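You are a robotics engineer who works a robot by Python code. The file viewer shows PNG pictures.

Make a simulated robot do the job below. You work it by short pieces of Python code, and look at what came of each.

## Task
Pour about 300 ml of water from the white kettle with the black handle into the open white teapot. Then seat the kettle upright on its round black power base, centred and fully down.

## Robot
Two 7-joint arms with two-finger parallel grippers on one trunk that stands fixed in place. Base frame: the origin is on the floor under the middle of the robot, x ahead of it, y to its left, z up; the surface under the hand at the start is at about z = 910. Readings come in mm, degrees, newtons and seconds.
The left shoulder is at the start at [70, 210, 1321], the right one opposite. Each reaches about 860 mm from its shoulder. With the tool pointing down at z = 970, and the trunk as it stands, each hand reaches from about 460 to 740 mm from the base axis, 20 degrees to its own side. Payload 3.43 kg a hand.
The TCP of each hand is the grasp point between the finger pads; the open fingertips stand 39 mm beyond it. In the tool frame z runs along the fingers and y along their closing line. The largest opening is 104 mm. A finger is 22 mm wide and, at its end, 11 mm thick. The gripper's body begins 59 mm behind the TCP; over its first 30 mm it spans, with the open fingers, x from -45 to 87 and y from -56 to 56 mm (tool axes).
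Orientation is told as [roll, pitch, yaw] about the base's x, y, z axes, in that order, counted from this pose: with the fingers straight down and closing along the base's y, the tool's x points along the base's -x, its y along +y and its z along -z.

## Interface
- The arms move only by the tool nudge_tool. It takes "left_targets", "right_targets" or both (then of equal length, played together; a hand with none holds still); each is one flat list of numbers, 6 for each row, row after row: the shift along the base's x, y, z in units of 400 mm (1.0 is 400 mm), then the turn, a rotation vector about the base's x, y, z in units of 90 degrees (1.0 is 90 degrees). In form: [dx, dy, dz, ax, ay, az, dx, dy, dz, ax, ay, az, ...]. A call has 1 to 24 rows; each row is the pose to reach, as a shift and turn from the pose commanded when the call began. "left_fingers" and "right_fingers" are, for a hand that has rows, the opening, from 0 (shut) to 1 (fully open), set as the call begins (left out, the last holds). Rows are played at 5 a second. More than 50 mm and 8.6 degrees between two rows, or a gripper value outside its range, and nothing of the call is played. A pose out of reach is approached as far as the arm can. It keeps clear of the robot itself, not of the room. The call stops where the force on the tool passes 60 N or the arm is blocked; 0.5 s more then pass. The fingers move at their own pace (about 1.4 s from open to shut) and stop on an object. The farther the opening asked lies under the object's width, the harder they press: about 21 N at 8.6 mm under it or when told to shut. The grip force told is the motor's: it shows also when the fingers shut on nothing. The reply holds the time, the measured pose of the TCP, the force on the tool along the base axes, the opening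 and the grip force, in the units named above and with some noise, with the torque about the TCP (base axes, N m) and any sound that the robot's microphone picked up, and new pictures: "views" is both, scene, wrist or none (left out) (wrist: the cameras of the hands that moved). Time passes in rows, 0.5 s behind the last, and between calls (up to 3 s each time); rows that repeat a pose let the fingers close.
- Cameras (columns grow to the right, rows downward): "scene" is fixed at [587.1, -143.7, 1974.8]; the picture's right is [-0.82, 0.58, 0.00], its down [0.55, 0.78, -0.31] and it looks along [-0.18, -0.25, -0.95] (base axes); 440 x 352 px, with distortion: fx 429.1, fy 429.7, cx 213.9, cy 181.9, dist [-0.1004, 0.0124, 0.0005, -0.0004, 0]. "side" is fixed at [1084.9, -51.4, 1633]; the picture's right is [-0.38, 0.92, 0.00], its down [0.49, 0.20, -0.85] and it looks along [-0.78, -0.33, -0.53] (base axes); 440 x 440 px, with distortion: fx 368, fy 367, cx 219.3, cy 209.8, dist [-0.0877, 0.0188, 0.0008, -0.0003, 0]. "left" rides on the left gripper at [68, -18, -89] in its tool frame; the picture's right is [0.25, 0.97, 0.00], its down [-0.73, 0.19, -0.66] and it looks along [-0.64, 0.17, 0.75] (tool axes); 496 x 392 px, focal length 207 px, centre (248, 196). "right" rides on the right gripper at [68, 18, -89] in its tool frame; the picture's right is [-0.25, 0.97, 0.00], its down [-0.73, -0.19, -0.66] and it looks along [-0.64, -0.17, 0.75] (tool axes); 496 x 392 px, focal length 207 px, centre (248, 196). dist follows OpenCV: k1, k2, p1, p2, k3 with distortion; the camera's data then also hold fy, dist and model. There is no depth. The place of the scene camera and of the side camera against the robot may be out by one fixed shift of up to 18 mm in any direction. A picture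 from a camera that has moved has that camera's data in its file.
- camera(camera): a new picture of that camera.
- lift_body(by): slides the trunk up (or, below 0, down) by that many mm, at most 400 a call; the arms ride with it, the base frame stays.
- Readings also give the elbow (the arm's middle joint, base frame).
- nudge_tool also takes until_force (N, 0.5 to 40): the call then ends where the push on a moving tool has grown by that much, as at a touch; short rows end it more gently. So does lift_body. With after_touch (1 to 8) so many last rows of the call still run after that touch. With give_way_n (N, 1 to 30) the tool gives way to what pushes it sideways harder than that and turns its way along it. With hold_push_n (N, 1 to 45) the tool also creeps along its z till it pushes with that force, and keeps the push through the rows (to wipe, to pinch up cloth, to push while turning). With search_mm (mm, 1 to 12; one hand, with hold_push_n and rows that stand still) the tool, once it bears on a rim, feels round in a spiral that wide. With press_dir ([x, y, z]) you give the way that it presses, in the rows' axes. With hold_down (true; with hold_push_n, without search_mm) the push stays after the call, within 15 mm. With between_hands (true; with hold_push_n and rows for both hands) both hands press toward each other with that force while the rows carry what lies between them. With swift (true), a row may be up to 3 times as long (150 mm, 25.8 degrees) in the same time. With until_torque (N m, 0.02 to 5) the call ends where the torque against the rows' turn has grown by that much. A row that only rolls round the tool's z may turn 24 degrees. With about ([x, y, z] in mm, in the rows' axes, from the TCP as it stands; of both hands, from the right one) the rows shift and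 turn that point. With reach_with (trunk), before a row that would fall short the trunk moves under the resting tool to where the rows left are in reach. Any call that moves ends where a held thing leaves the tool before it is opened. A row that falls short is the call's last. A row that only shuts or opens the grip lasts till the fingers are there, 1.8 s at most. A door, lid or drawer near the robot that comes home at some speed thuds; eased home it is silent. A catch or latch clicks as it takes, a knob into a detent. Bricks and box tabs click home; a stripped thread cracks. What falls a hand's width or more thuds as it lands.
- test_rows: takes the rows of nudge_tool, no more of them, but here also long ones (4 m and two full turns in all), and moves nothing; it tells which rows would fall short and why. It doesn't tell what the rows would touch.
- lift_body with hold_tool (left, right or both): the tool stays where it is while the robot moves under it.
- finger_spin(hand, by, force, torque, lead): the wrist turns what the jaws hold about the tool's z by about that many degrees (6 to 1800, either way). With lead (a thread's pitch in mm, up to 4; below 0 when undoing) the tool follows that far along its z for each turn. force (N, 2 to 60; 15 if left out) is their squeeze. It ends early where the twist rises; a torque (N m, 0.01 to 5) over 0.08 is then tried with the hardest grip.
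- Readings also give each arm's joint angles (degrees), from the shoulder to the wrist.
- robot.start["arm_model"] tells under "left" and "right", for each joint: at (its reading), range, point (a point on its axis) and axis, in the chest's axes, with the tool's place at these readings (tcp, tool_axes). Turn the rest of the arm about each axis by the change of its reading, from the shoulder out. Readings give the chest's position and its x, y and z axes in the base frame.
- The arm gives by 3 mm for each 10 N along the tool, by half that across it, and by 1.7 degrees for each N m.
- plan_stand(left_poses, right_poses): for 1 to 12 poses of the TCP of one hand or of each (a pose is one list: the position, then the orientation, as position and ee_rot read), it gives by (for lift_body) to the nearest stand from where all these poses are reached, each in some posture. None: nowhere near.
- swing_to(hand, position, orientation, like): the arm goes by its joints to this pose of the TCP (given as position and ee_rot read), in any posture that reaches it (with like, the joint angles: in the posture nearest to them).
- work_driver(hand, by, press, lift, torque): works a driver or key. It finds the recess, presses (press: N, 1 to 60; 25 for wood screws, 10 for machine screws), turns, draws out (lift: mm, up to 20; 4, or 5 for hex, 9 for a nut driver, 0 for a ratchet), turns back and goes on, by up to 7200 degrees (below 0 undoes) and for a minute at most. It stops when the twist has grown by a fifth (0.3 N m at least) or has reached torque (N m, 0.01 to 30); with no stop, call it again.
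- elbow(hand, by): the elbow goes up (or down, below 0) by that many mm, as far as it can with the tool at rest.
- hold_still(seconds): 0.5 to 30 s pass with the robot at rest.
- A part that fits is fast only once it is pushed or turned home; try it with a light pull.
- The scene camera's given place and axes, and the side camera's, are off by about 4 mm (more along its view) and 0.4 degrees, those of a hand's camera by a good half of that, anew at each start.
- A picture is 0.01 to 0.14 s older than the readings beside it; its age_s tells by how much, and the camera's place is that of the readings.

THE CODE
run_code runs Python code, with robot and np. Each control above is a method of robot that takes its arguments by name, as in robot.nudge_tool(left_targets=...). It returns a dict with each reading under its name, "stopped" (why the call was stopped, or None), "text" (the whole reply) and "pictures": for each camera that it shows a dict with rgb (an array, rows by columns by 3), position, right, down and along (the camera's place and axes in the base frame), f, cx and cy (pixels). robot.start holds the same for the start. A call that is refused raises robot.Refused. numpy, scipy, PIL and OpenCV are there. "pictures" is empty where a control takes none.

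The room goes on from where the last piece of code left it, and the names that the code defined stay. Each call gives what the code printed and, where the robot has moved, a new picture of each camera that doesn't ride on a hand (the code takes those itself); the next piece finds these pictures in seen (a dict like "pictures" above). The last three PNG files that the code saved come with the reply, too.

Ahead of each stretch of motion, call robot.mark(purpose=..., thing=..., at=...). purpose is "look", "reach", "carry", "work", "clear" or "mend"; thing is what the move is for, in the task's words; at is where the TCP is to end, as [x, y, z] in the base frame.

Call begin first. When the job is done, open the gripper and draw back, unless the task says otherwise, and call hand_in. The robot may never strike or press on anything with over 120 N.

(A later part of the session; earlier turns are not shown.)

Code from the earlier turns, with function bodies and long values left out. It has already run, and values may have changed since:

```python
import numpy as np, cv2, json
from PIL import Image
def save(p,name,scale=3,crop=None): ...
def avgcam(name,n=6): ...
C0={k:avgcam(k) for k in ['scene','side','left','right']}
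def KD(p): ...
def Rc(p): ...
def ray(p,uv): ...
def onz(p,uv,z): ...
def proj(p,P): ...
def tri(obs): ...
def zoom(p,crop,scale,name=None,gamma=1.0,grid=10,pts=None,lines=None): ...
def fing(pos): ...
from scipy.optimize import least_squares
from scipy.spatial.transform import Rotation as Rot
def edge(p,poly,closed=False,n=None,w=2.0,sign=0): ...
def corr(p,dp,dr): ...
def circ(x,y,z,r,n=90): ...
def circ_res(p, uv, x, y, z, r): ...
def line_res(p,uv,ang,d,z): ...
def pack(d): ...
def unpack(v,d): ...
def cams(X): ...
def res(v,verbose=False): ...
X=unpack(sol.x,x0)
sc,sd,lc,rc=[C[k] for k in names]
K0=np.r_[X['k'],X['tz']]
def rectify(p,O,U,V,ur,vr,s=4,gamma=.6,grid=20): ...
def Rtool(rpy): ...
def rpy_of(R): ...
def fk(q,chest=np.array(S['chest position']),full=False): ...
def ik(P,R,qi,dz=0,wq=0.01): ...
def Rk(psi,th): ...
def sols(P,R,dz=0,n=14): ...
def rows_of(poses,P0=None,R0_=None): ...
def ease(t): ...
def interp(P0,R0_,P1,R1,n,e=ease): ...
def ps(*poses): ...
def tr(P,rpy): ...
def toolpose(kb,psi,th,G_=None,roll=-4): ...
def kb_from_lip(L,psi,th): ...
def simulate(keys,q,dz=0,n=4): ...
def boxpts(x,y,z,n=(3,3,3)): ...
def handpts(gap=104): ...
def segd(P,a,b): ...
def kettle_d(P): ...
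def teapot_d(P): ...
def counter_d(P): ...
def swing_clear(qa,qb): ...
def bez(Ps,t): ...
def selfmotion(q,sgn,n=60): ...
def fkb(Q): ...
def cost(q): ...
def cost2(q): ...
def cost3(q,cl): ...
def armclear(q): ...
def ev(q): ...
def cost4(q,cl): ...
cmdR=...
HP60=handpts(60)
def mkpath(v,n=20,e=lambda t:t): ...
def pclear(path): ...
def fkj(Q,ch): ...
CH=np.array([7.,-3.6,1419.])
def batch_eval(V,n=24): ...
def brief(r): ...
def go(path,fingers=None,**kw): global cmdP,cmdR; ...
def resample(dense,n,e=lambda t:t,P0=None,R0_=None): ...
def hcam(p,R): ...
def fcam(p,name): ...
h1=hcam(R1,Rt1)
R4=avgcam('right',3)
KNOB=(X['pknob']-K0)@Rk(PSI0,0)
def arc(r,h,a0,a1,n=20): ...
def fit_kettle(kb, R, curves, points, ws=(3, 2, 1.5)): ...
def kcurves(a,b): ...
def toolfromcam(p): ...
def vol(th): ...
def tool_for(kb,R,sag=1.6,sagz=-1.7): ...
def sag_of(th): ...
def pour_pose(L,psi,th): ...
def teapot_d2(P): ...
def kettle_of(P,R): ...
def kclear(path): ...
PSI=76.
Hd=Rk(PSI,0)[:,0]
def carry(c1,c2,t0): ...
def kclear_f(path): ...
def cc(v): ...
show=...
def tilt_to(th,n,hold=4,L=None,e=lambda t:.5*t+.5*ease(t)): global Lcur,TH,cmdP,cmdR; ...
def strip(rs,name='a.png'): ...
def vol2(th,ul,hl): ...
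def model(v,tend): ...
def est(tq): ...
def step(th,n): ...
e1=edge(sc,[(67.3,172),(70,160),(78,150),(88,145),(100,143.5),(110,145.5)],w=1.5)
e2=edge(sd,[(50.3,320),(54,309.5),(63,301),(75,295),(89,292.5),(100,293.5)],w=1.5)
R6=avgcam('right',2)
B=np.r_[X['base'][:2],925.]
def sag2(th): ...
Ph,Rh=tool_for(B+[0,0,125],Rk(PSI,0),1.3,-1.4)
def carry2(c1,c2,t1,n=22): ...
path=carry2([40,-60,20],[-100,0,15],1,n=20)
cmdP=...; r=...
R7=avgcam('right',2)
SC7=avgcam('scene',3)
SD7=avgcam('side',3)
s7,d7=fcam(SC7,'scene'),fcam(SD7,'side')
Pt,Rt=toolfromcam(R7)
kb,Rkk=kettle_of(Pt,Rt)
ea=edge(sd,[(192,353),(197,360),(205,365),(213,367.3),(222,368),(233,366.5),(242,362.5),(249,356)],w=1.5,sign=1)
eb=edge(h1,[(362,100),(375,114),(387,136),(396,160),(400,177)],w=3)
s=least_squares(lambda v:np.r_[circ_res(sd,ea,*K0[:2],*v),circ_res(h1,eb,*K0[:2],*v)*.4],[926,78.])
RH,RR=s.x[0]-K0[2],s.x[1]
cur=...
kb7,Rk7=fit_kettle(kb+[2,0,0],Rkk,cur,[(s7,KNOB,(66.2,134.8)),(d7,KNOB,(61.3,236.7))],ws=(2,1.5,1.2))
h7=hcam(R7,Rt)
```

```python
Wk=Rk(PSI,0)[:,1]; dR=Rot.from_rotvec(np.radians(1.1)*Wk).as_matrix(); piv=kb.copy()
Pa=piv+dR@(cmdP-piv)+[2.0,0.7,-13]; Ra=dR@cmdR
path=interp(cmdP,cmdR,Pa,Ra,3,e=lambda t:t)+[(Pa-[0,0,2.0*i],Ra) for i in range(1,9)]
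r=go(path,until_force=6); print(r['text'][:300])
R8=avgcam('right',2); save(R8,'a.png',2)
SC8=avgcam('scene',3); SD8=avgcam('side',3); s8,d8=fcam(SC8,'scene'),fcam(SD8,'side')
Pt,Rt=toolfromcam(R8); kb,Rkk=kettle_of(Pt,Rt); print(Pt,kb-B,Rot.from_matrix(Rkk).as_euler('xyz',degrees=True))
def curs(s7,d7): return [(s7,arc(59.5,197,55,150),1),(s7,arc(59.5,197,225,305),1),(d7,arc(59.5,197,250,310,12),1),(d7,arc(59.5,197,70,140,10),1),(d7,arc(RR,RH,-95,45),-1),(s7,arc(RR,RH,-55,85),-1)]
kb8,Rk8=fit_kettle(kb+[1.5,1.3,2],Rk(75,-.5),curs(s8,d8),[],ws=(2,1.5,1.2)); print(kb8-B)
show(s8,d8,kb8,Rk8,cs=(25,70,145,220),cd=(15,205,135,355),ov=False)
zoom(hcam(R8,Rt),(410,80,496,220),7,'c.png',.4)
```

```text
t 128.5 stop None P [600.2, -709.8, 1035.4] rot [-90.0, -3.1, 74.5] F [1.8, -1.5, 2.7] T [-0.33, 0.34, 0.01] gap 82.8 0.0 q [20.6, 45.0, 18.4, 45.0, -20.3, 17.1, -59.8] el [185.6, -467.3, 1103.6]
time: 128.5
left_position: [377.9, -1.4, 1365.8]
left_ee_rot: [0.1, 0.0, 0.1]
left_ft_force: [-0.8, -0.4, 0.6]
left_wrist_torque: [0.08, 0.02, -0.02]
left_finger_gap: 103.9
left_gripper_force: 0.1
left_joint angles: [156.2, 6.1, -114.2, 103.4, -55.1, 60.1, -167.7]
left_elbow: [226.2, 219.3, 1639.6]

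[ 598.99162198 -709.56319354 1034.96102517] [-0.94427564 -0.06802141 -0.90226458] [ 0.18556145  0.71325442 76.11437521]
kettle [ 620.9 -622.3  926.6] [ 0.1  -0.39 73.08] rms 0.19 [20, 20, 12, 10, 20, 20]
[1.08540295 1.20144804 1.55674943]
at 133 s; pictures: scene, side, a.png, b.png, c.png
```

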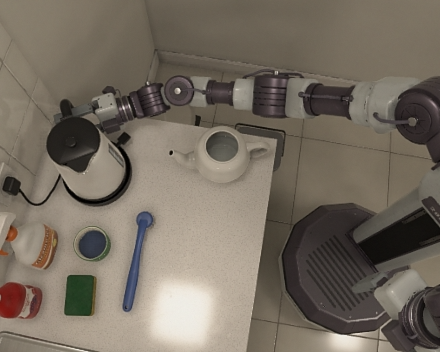

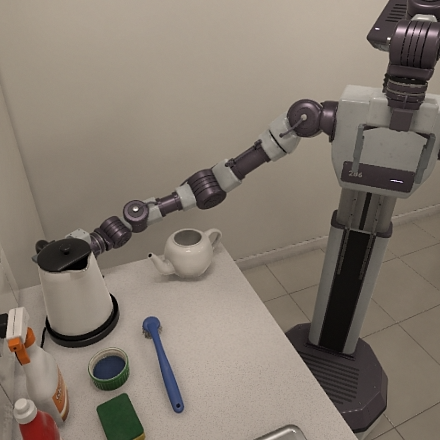

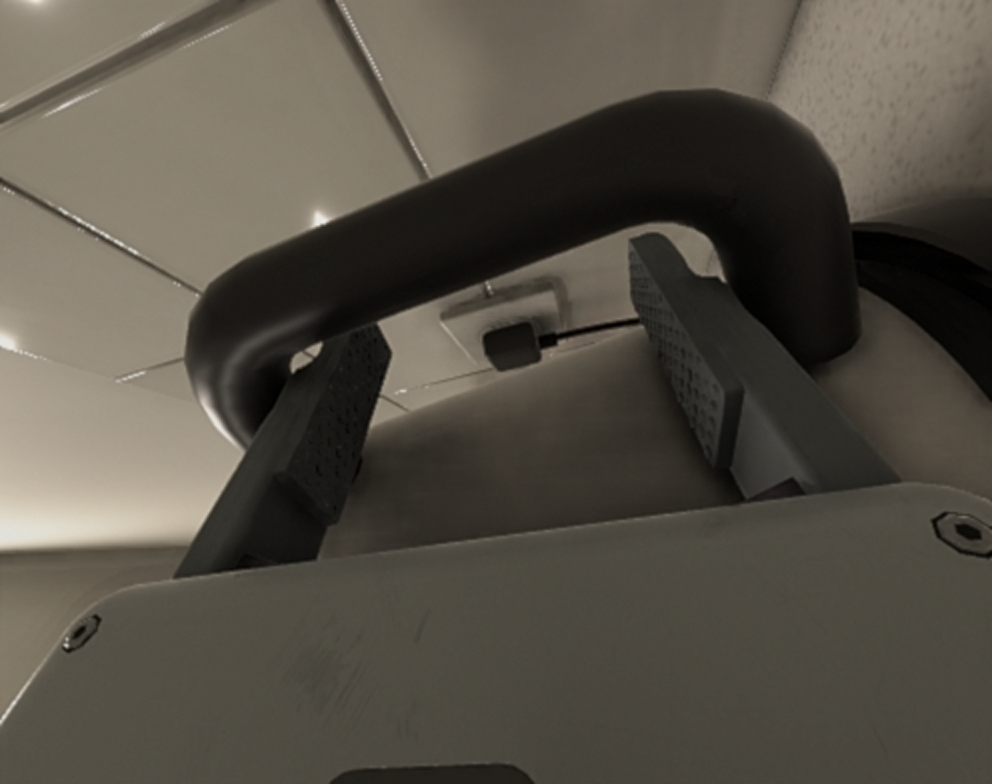

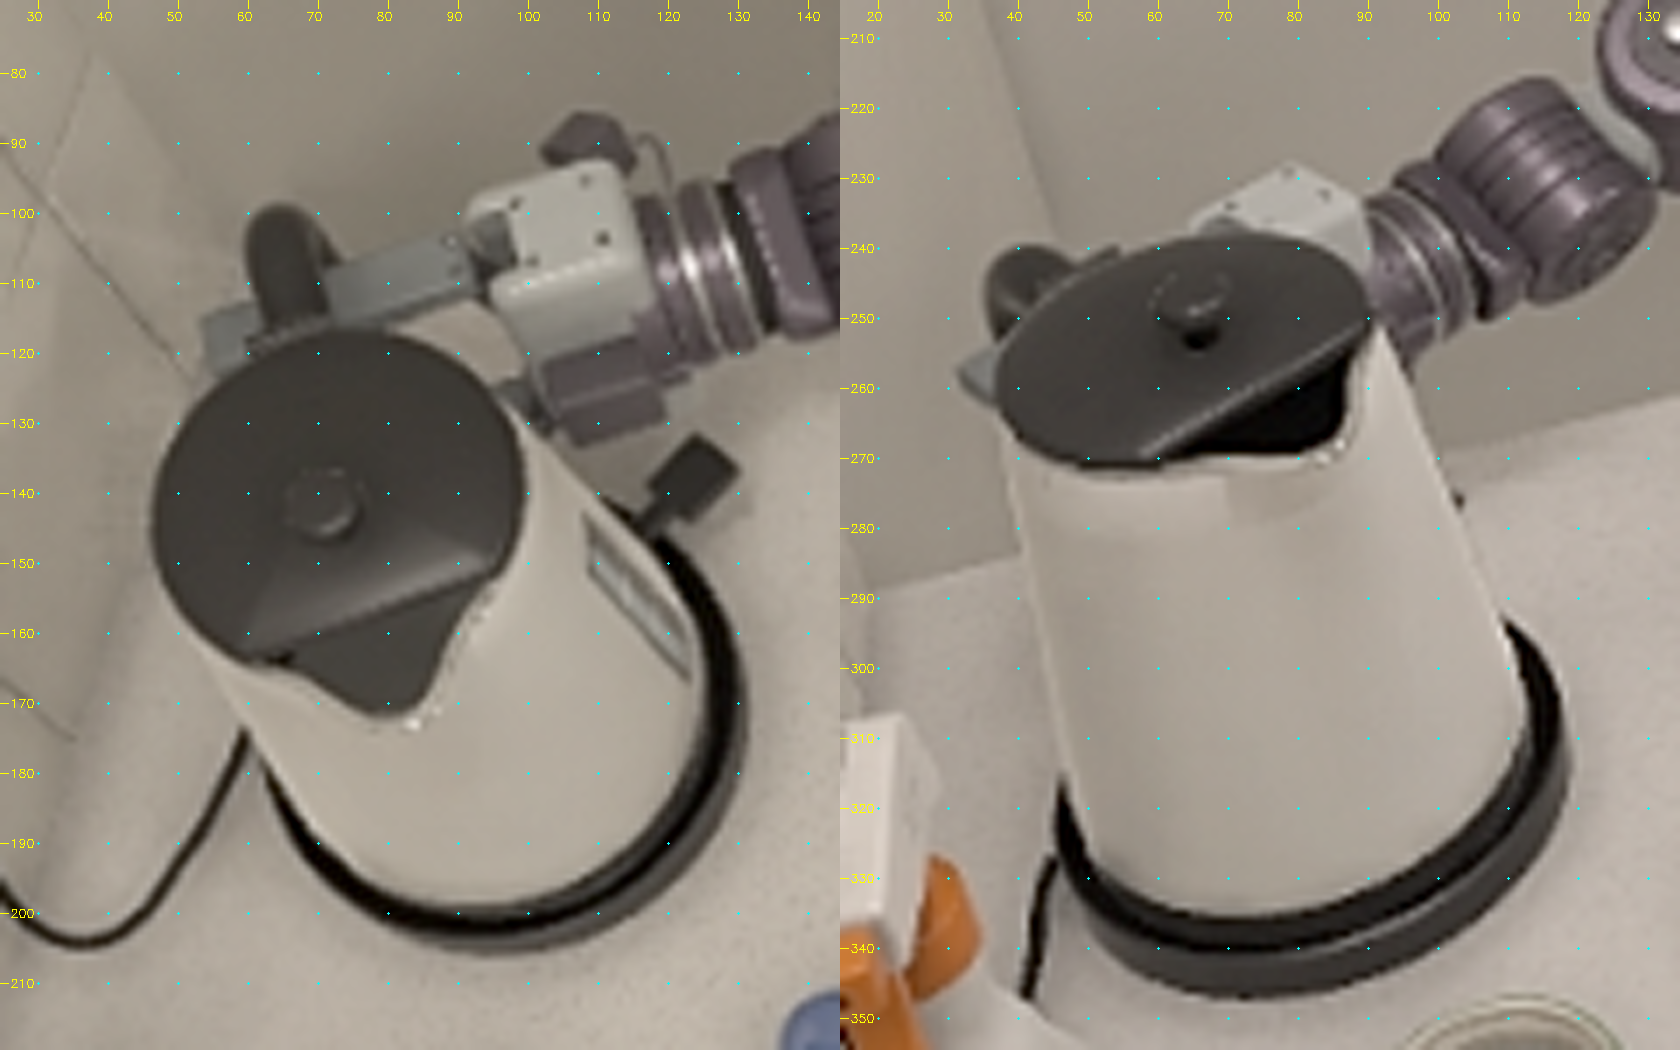

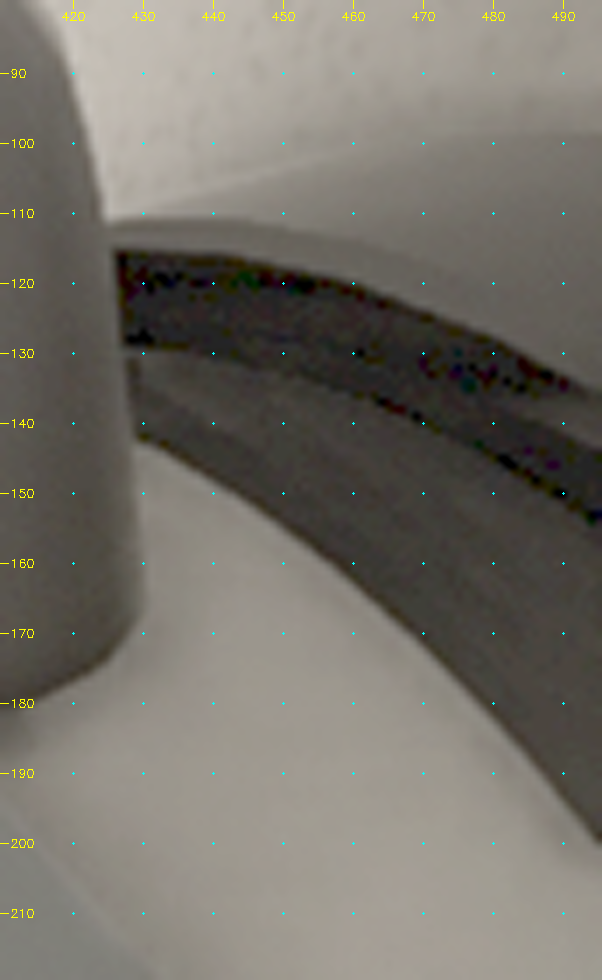

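```python
zt=cmdR[:,2]; Ps=cmdP-Hd*1.5+[0,0,1]
path=[(cmdP+(Ps-cmdP)*t,cmdR) for t in (.1,.3,.6,1)]
path+=[(bez([Ps,Ps-zt*85,Ps-zt*125-Hd*5+[0,0,5],Ps-zt*140-Hd*35+[0,0,80]],ease(t)),cmdR) for t in np.arange(1,13)/12]
q=np.array(r['right_joint angles']); CH0=CH-[0,0,100]; m=1e9
for P,R in path:
    q,e=ik(P,R,q,0); pts=fk(q,CH0,True)[2]; a=teapot_d2(np.vstack([pts]+[pts[3]*(1-t)+pts[4]*t for t in (.25,.5,.75)])).min(); b=teapot_d2(P+HP60@R.T).min(); m=min(m,a-60,b)
    print(((P-cmdP)@Rk(74.5,0)).round(1),round(a),round(b))
if m>25:
    robot.mark(purpose='clear',thing='kettle',at=path[-1][0].round().tolist())
    r=go(path,fingers=0.52); print(r['text'])
    R9=avgcam('right',2); save(R9,'a.png',2)
    SC9=avgcam('scene',3); SD9=avgcam('side',3); s9,d9=fcam(SC9,'scene'),fcam(SD9,'side')
    kb9,Rk9=fit_kettle(kb8,Rk8,curs(s9,d9),[],ws=(2,1.5,1.2)); print(kb9-B)
    Image.fromarray(np.vstack([zoom(s9,(25,70,290,220),5,None,.7,grid=0),zoom(d9,(5,205,270,355),5,None,.7,grid=0)])).save('b.png')
```

```text
[-0.1 -0.   0.1] 82 74
[-0.4 -0.   0.3] 82 74
[-0.9 -0.   0.6] 83 74
[-1.5 -0.   1. ] 83 75
[-1.5  4.9  1. ] 84 72
[-1.5 18.1  1.1] 86 66
[-1.9 36.6  1.6] 91 59
[-2.7 57.3  3.1] 97 54
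[-4.5 77.8  6.5] 107 55
[-7.5 96.  12.8] 120 60
[-11.9 111.1  22.5] 126 67
[-17.6 122.5  35.5] 137 77
[-23.9 130.4  50.6] 150 90
[-29.9 135.5  65.3] 163 102
[-34.4 138.2  76.5] 173 111
[-36.2 139.   80.9] 177 115
at 133 s; pictures: none, as the robot has not moved
```

```python
robot.mark(purpose='clear',thing='kettle',at=path[-1][0].round().tolist())
r=go(path,fingers=0.52); print(r['text'])
R9=avgcam('right',2); save(R9,'a.png',2)
SC9=avgcam('scene',3); SD9=avgcam('side',3); s9,d9=fcam(SC9,'scene'),fcam(SD9,'side')
kb9,Rk9=fit_kettle(kb8,Rk8,curs(s9,d9),[],ws=(2,1.5,1.2)); print(kb9-B)
Image.fromarray(np.vstack([zoom(s9,(25,70,290,220),5,None,.7,grid=0),zoom(d9,(5,205,270,355),5,None,.7,grid=0)])).save('b.png')
```

```text
t 139.6 stop None P [454.4, -704.7, 1116.5] rot [-90.1, -4.2, 74.4] F [-0.1, 0.3, 0.6] T [0.02, -0.01, 0.01] gap 54.0 0.1 q [-15.2, 44.1, 48.0, 85.2, -26.2, 4.1, -41.9] el [26.9, -473.6, 1082.4]
time: 139.6
left_position: [377.6, -3.5, 1365.7]
left_ee_rot: [0.1, 0.0, 0.1]
left_ft_force: [-0.5, -0.6, 0.1]
left_wrist_torque: [0.03, 0.01, 0.01]
left_finger_gap: 103.9
left_gripper_force: 0.0
left_joint angles: [156.1, 6.0, -114.4, 103.1, -55.1, 60.2, -167.9]
left_elbow: [223.5, 219.8, 1642.9]
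right_position: [454.4, -704.7, 1116.5]
right_ee_rot: [-90.1, -4.2, 74.4]
right_ft_force: [-0.1, 0.3, 0.6]
right_wrist_torque: [0.02, -0.01, 0.01]
right_finger_gap: 54.0
right_gripper_force: 0.1
right_joint angles: [-15.2, 44.1, 48.0, 85.2, -26.2, 4.1, -41.9]
right_elbow: [26.9, -473.6, 1082.4]
right joints allow a turn about the tool's z of: [250.0, -180.0]
trunk travel left (down, up): [-816.0, 124.0]
chest position: [3.0, -3.2, 1322.3]
chest axes: [[1.0, 0.0, -0.0022], [0.0, 1.0, 0.0024], [0.0022, -0.0024, 1.0]]
kettle [ 621.3 -622.2  926.7] [ 4.000e-02 -1.600e-01  6.825e+01] rms 0.18 [20, 20, 12, 10, 20, 20]
[1.43426156 1.26767382 1.65637366]
at 140 s; pictures: scene, side, a.png, b.png
```

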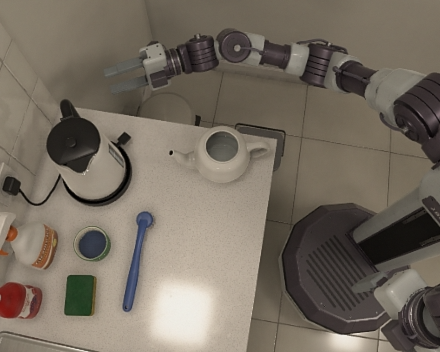

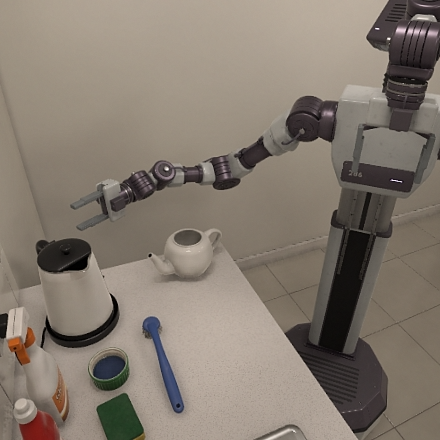

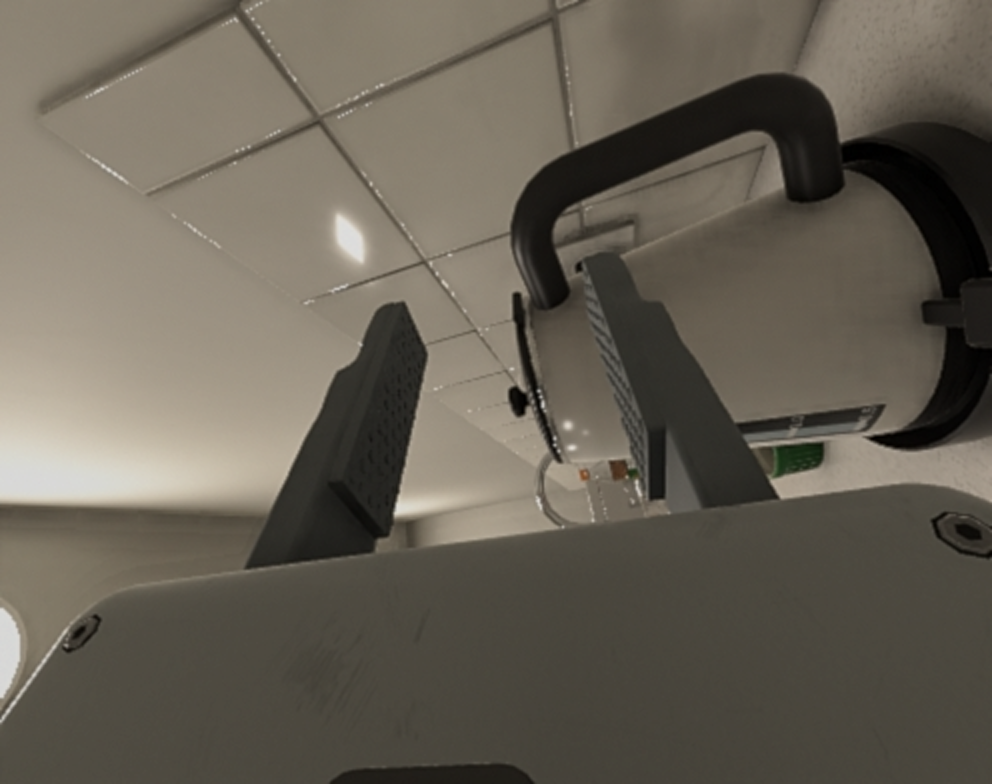

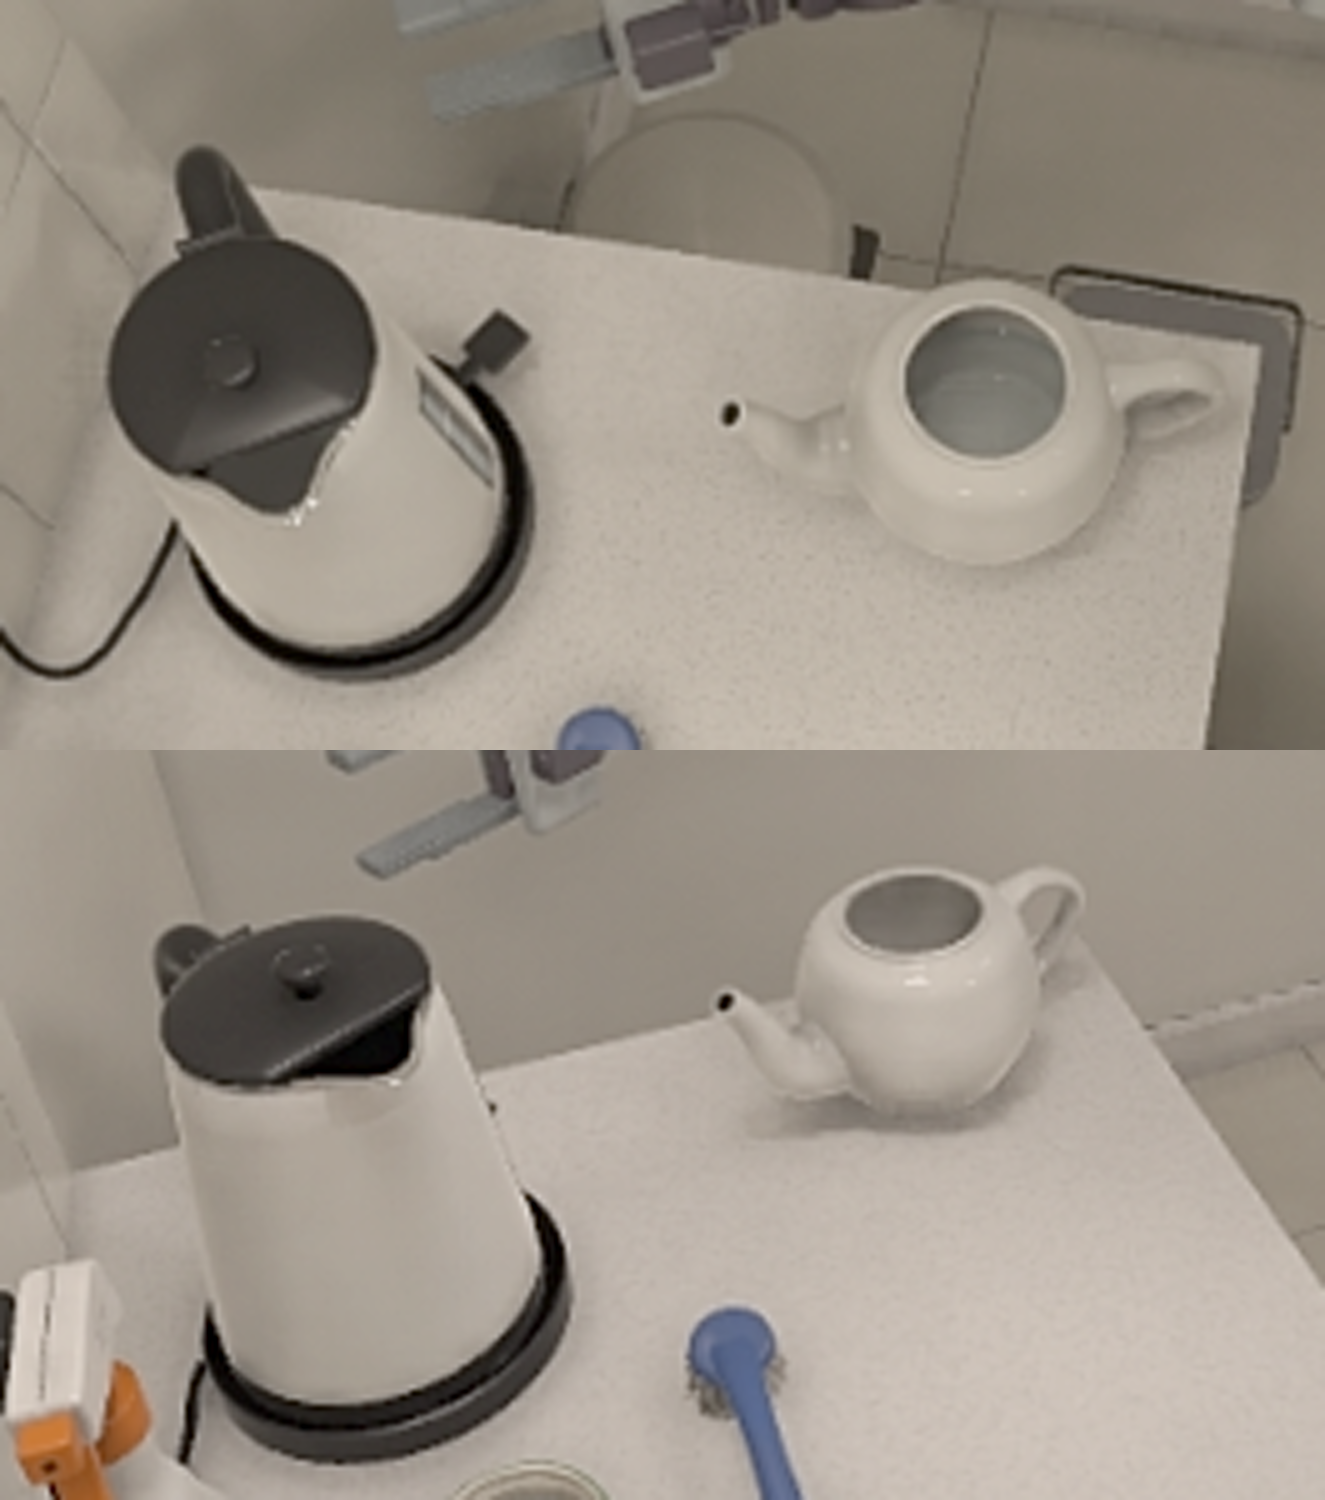

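```python
Pf=cmdP-zt*25+[0,0,35]
robot.mark(purpose='clear',thing='kettle',at=Pf.round().tolist())
r=go(interp(cmdP,cmdR,Pf,cmdR,4),fingers=1.0)
SCf=avgcam('scene',5); SDf=avgcam('side',5); sf,df=fcam(SCf,'scene'),fcam(SDf,'side')
kbf,Rkf=fit_kettle(kb8,Rk8,curs(sf,df),[],ws=(2,1.5,1.2))
e1=edge(sf,[(127,155),(131.3,171),(127,188),(114,201),(95,205.8),(78,201),(66,190)]); e2=edge(df,[(116,301),(118.5,314),(113,328),(100,339.5),(86,345),(72,347),(58,344),(49,337),(45.3,324)])
b=X['base']; tz=X['tz'][0]
s=least_squares(lambda v:np.concatenate([np.minimum(circ_res(p,e,*v,tz,b[2]),circ_res(p,e,*v,tz+b[3],b[2])) for p,e in((sf,e1),(df,e2))]),b[:2]); print('base',s.x,'kettle - base',kbf[:2]-s.x)
Lv,e=tri([(sf,(130.2,136.5)),(df,(104,276))]); print('lever',Lv[2]-kbf[2],np.hypot(*(Lv-kbf)[:2]),'start',X['plev'][2]-K0[2],np.hypot(*(X['plev']-K0)[:2]))
def dif(a,b):
    a=a['rgb'].astype(float); b=b['rgb'].astype(float); a*=np.median(b/np.maximum(a,1),axis=(0,1)); return np.clip(128+4*(a-b),0,255).astype(np.uint8)
z=np.zeros((440,880,3),np.uint8); z[:352,:440]=dif(SCf,C0['scene']); z[:,440:]=dif(SDf,C0['side']); save(z,'a.png',2)
```

```text
t 140.9 stop None P [431.5, -699.0, 1150.9] rot [-90.3, -4.2, 74.4] F [-0.1, 0.0, 0.4] T [-0.03, 0.01, 0.02] gap 103.6 0.0 q [-20.3, 44.1, 54.6, 92.4, -29.0, 1.1, -37.1] el [-1.7, -475.5, 1092.8]
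kettle [ 621.3 -622.2  926.7] [ 4.000e-02 -1.800e-01  6.758e+01] rms 0.18 [20, 20, 12, 10, 20, 20]
base [ 619.87855409 -623.27756062] kettle - base [1.39153042 1.10447062]
lever 21.16247453811002 126.19179537370505 start 22.129420649092708 126.16614283280515
at 141 s; pictures: scene, side, a.png
```

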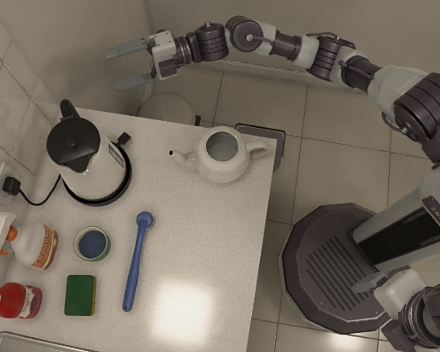

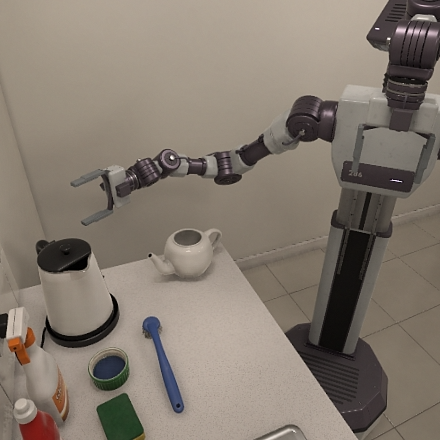

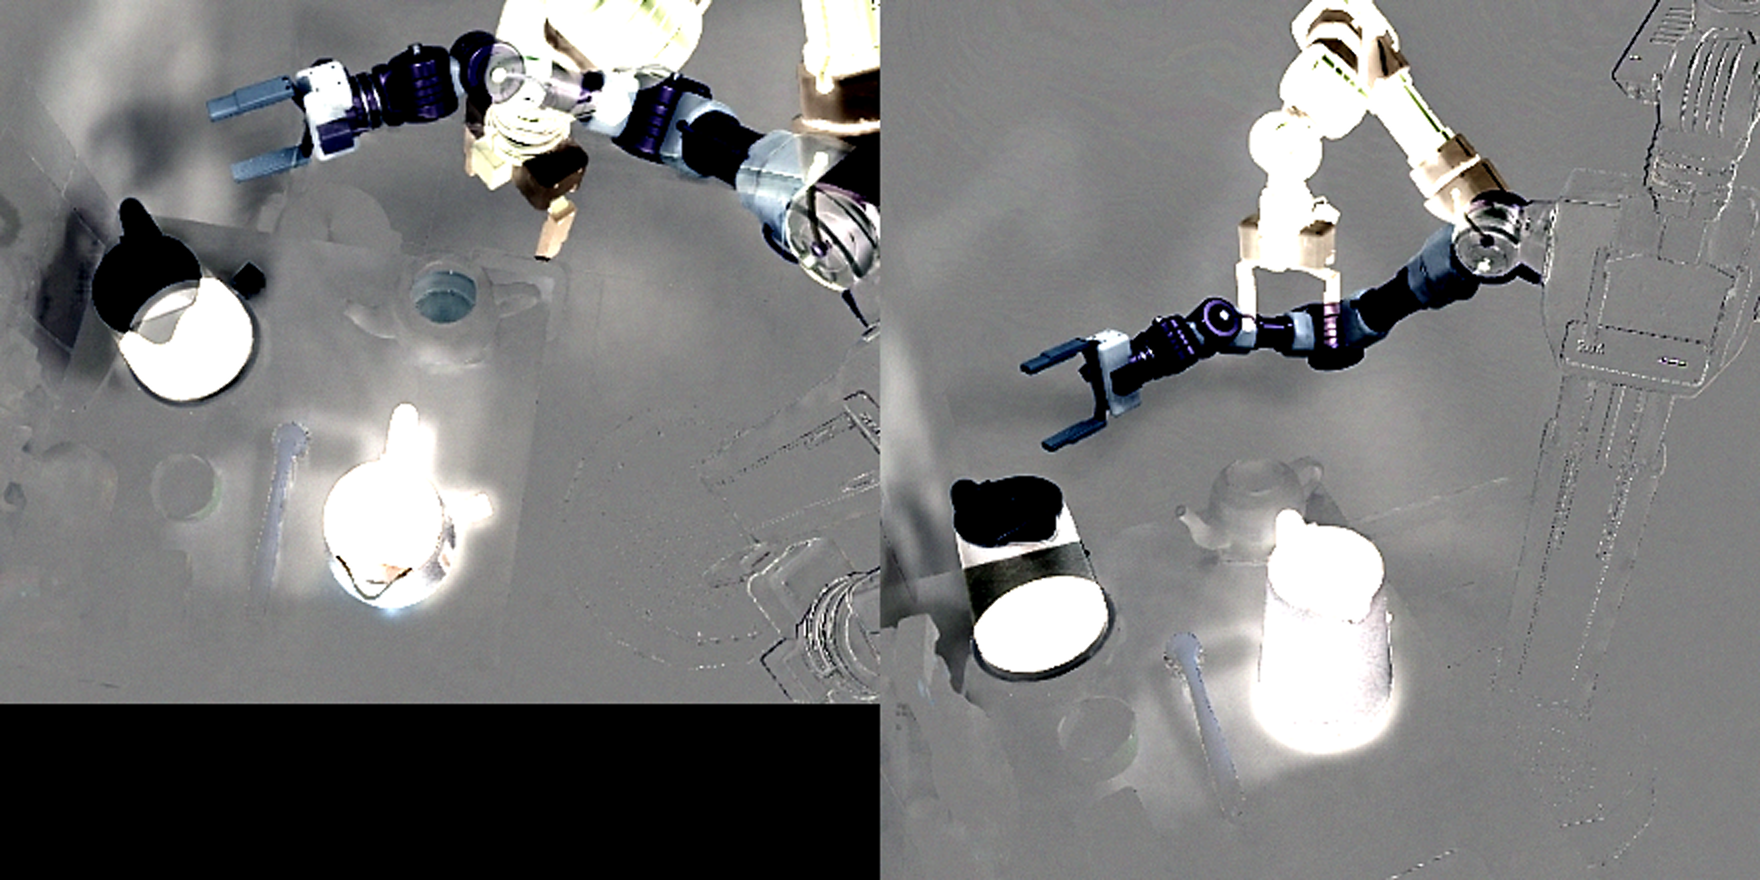

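Request:
hand_in()

```text
Handed in.
```

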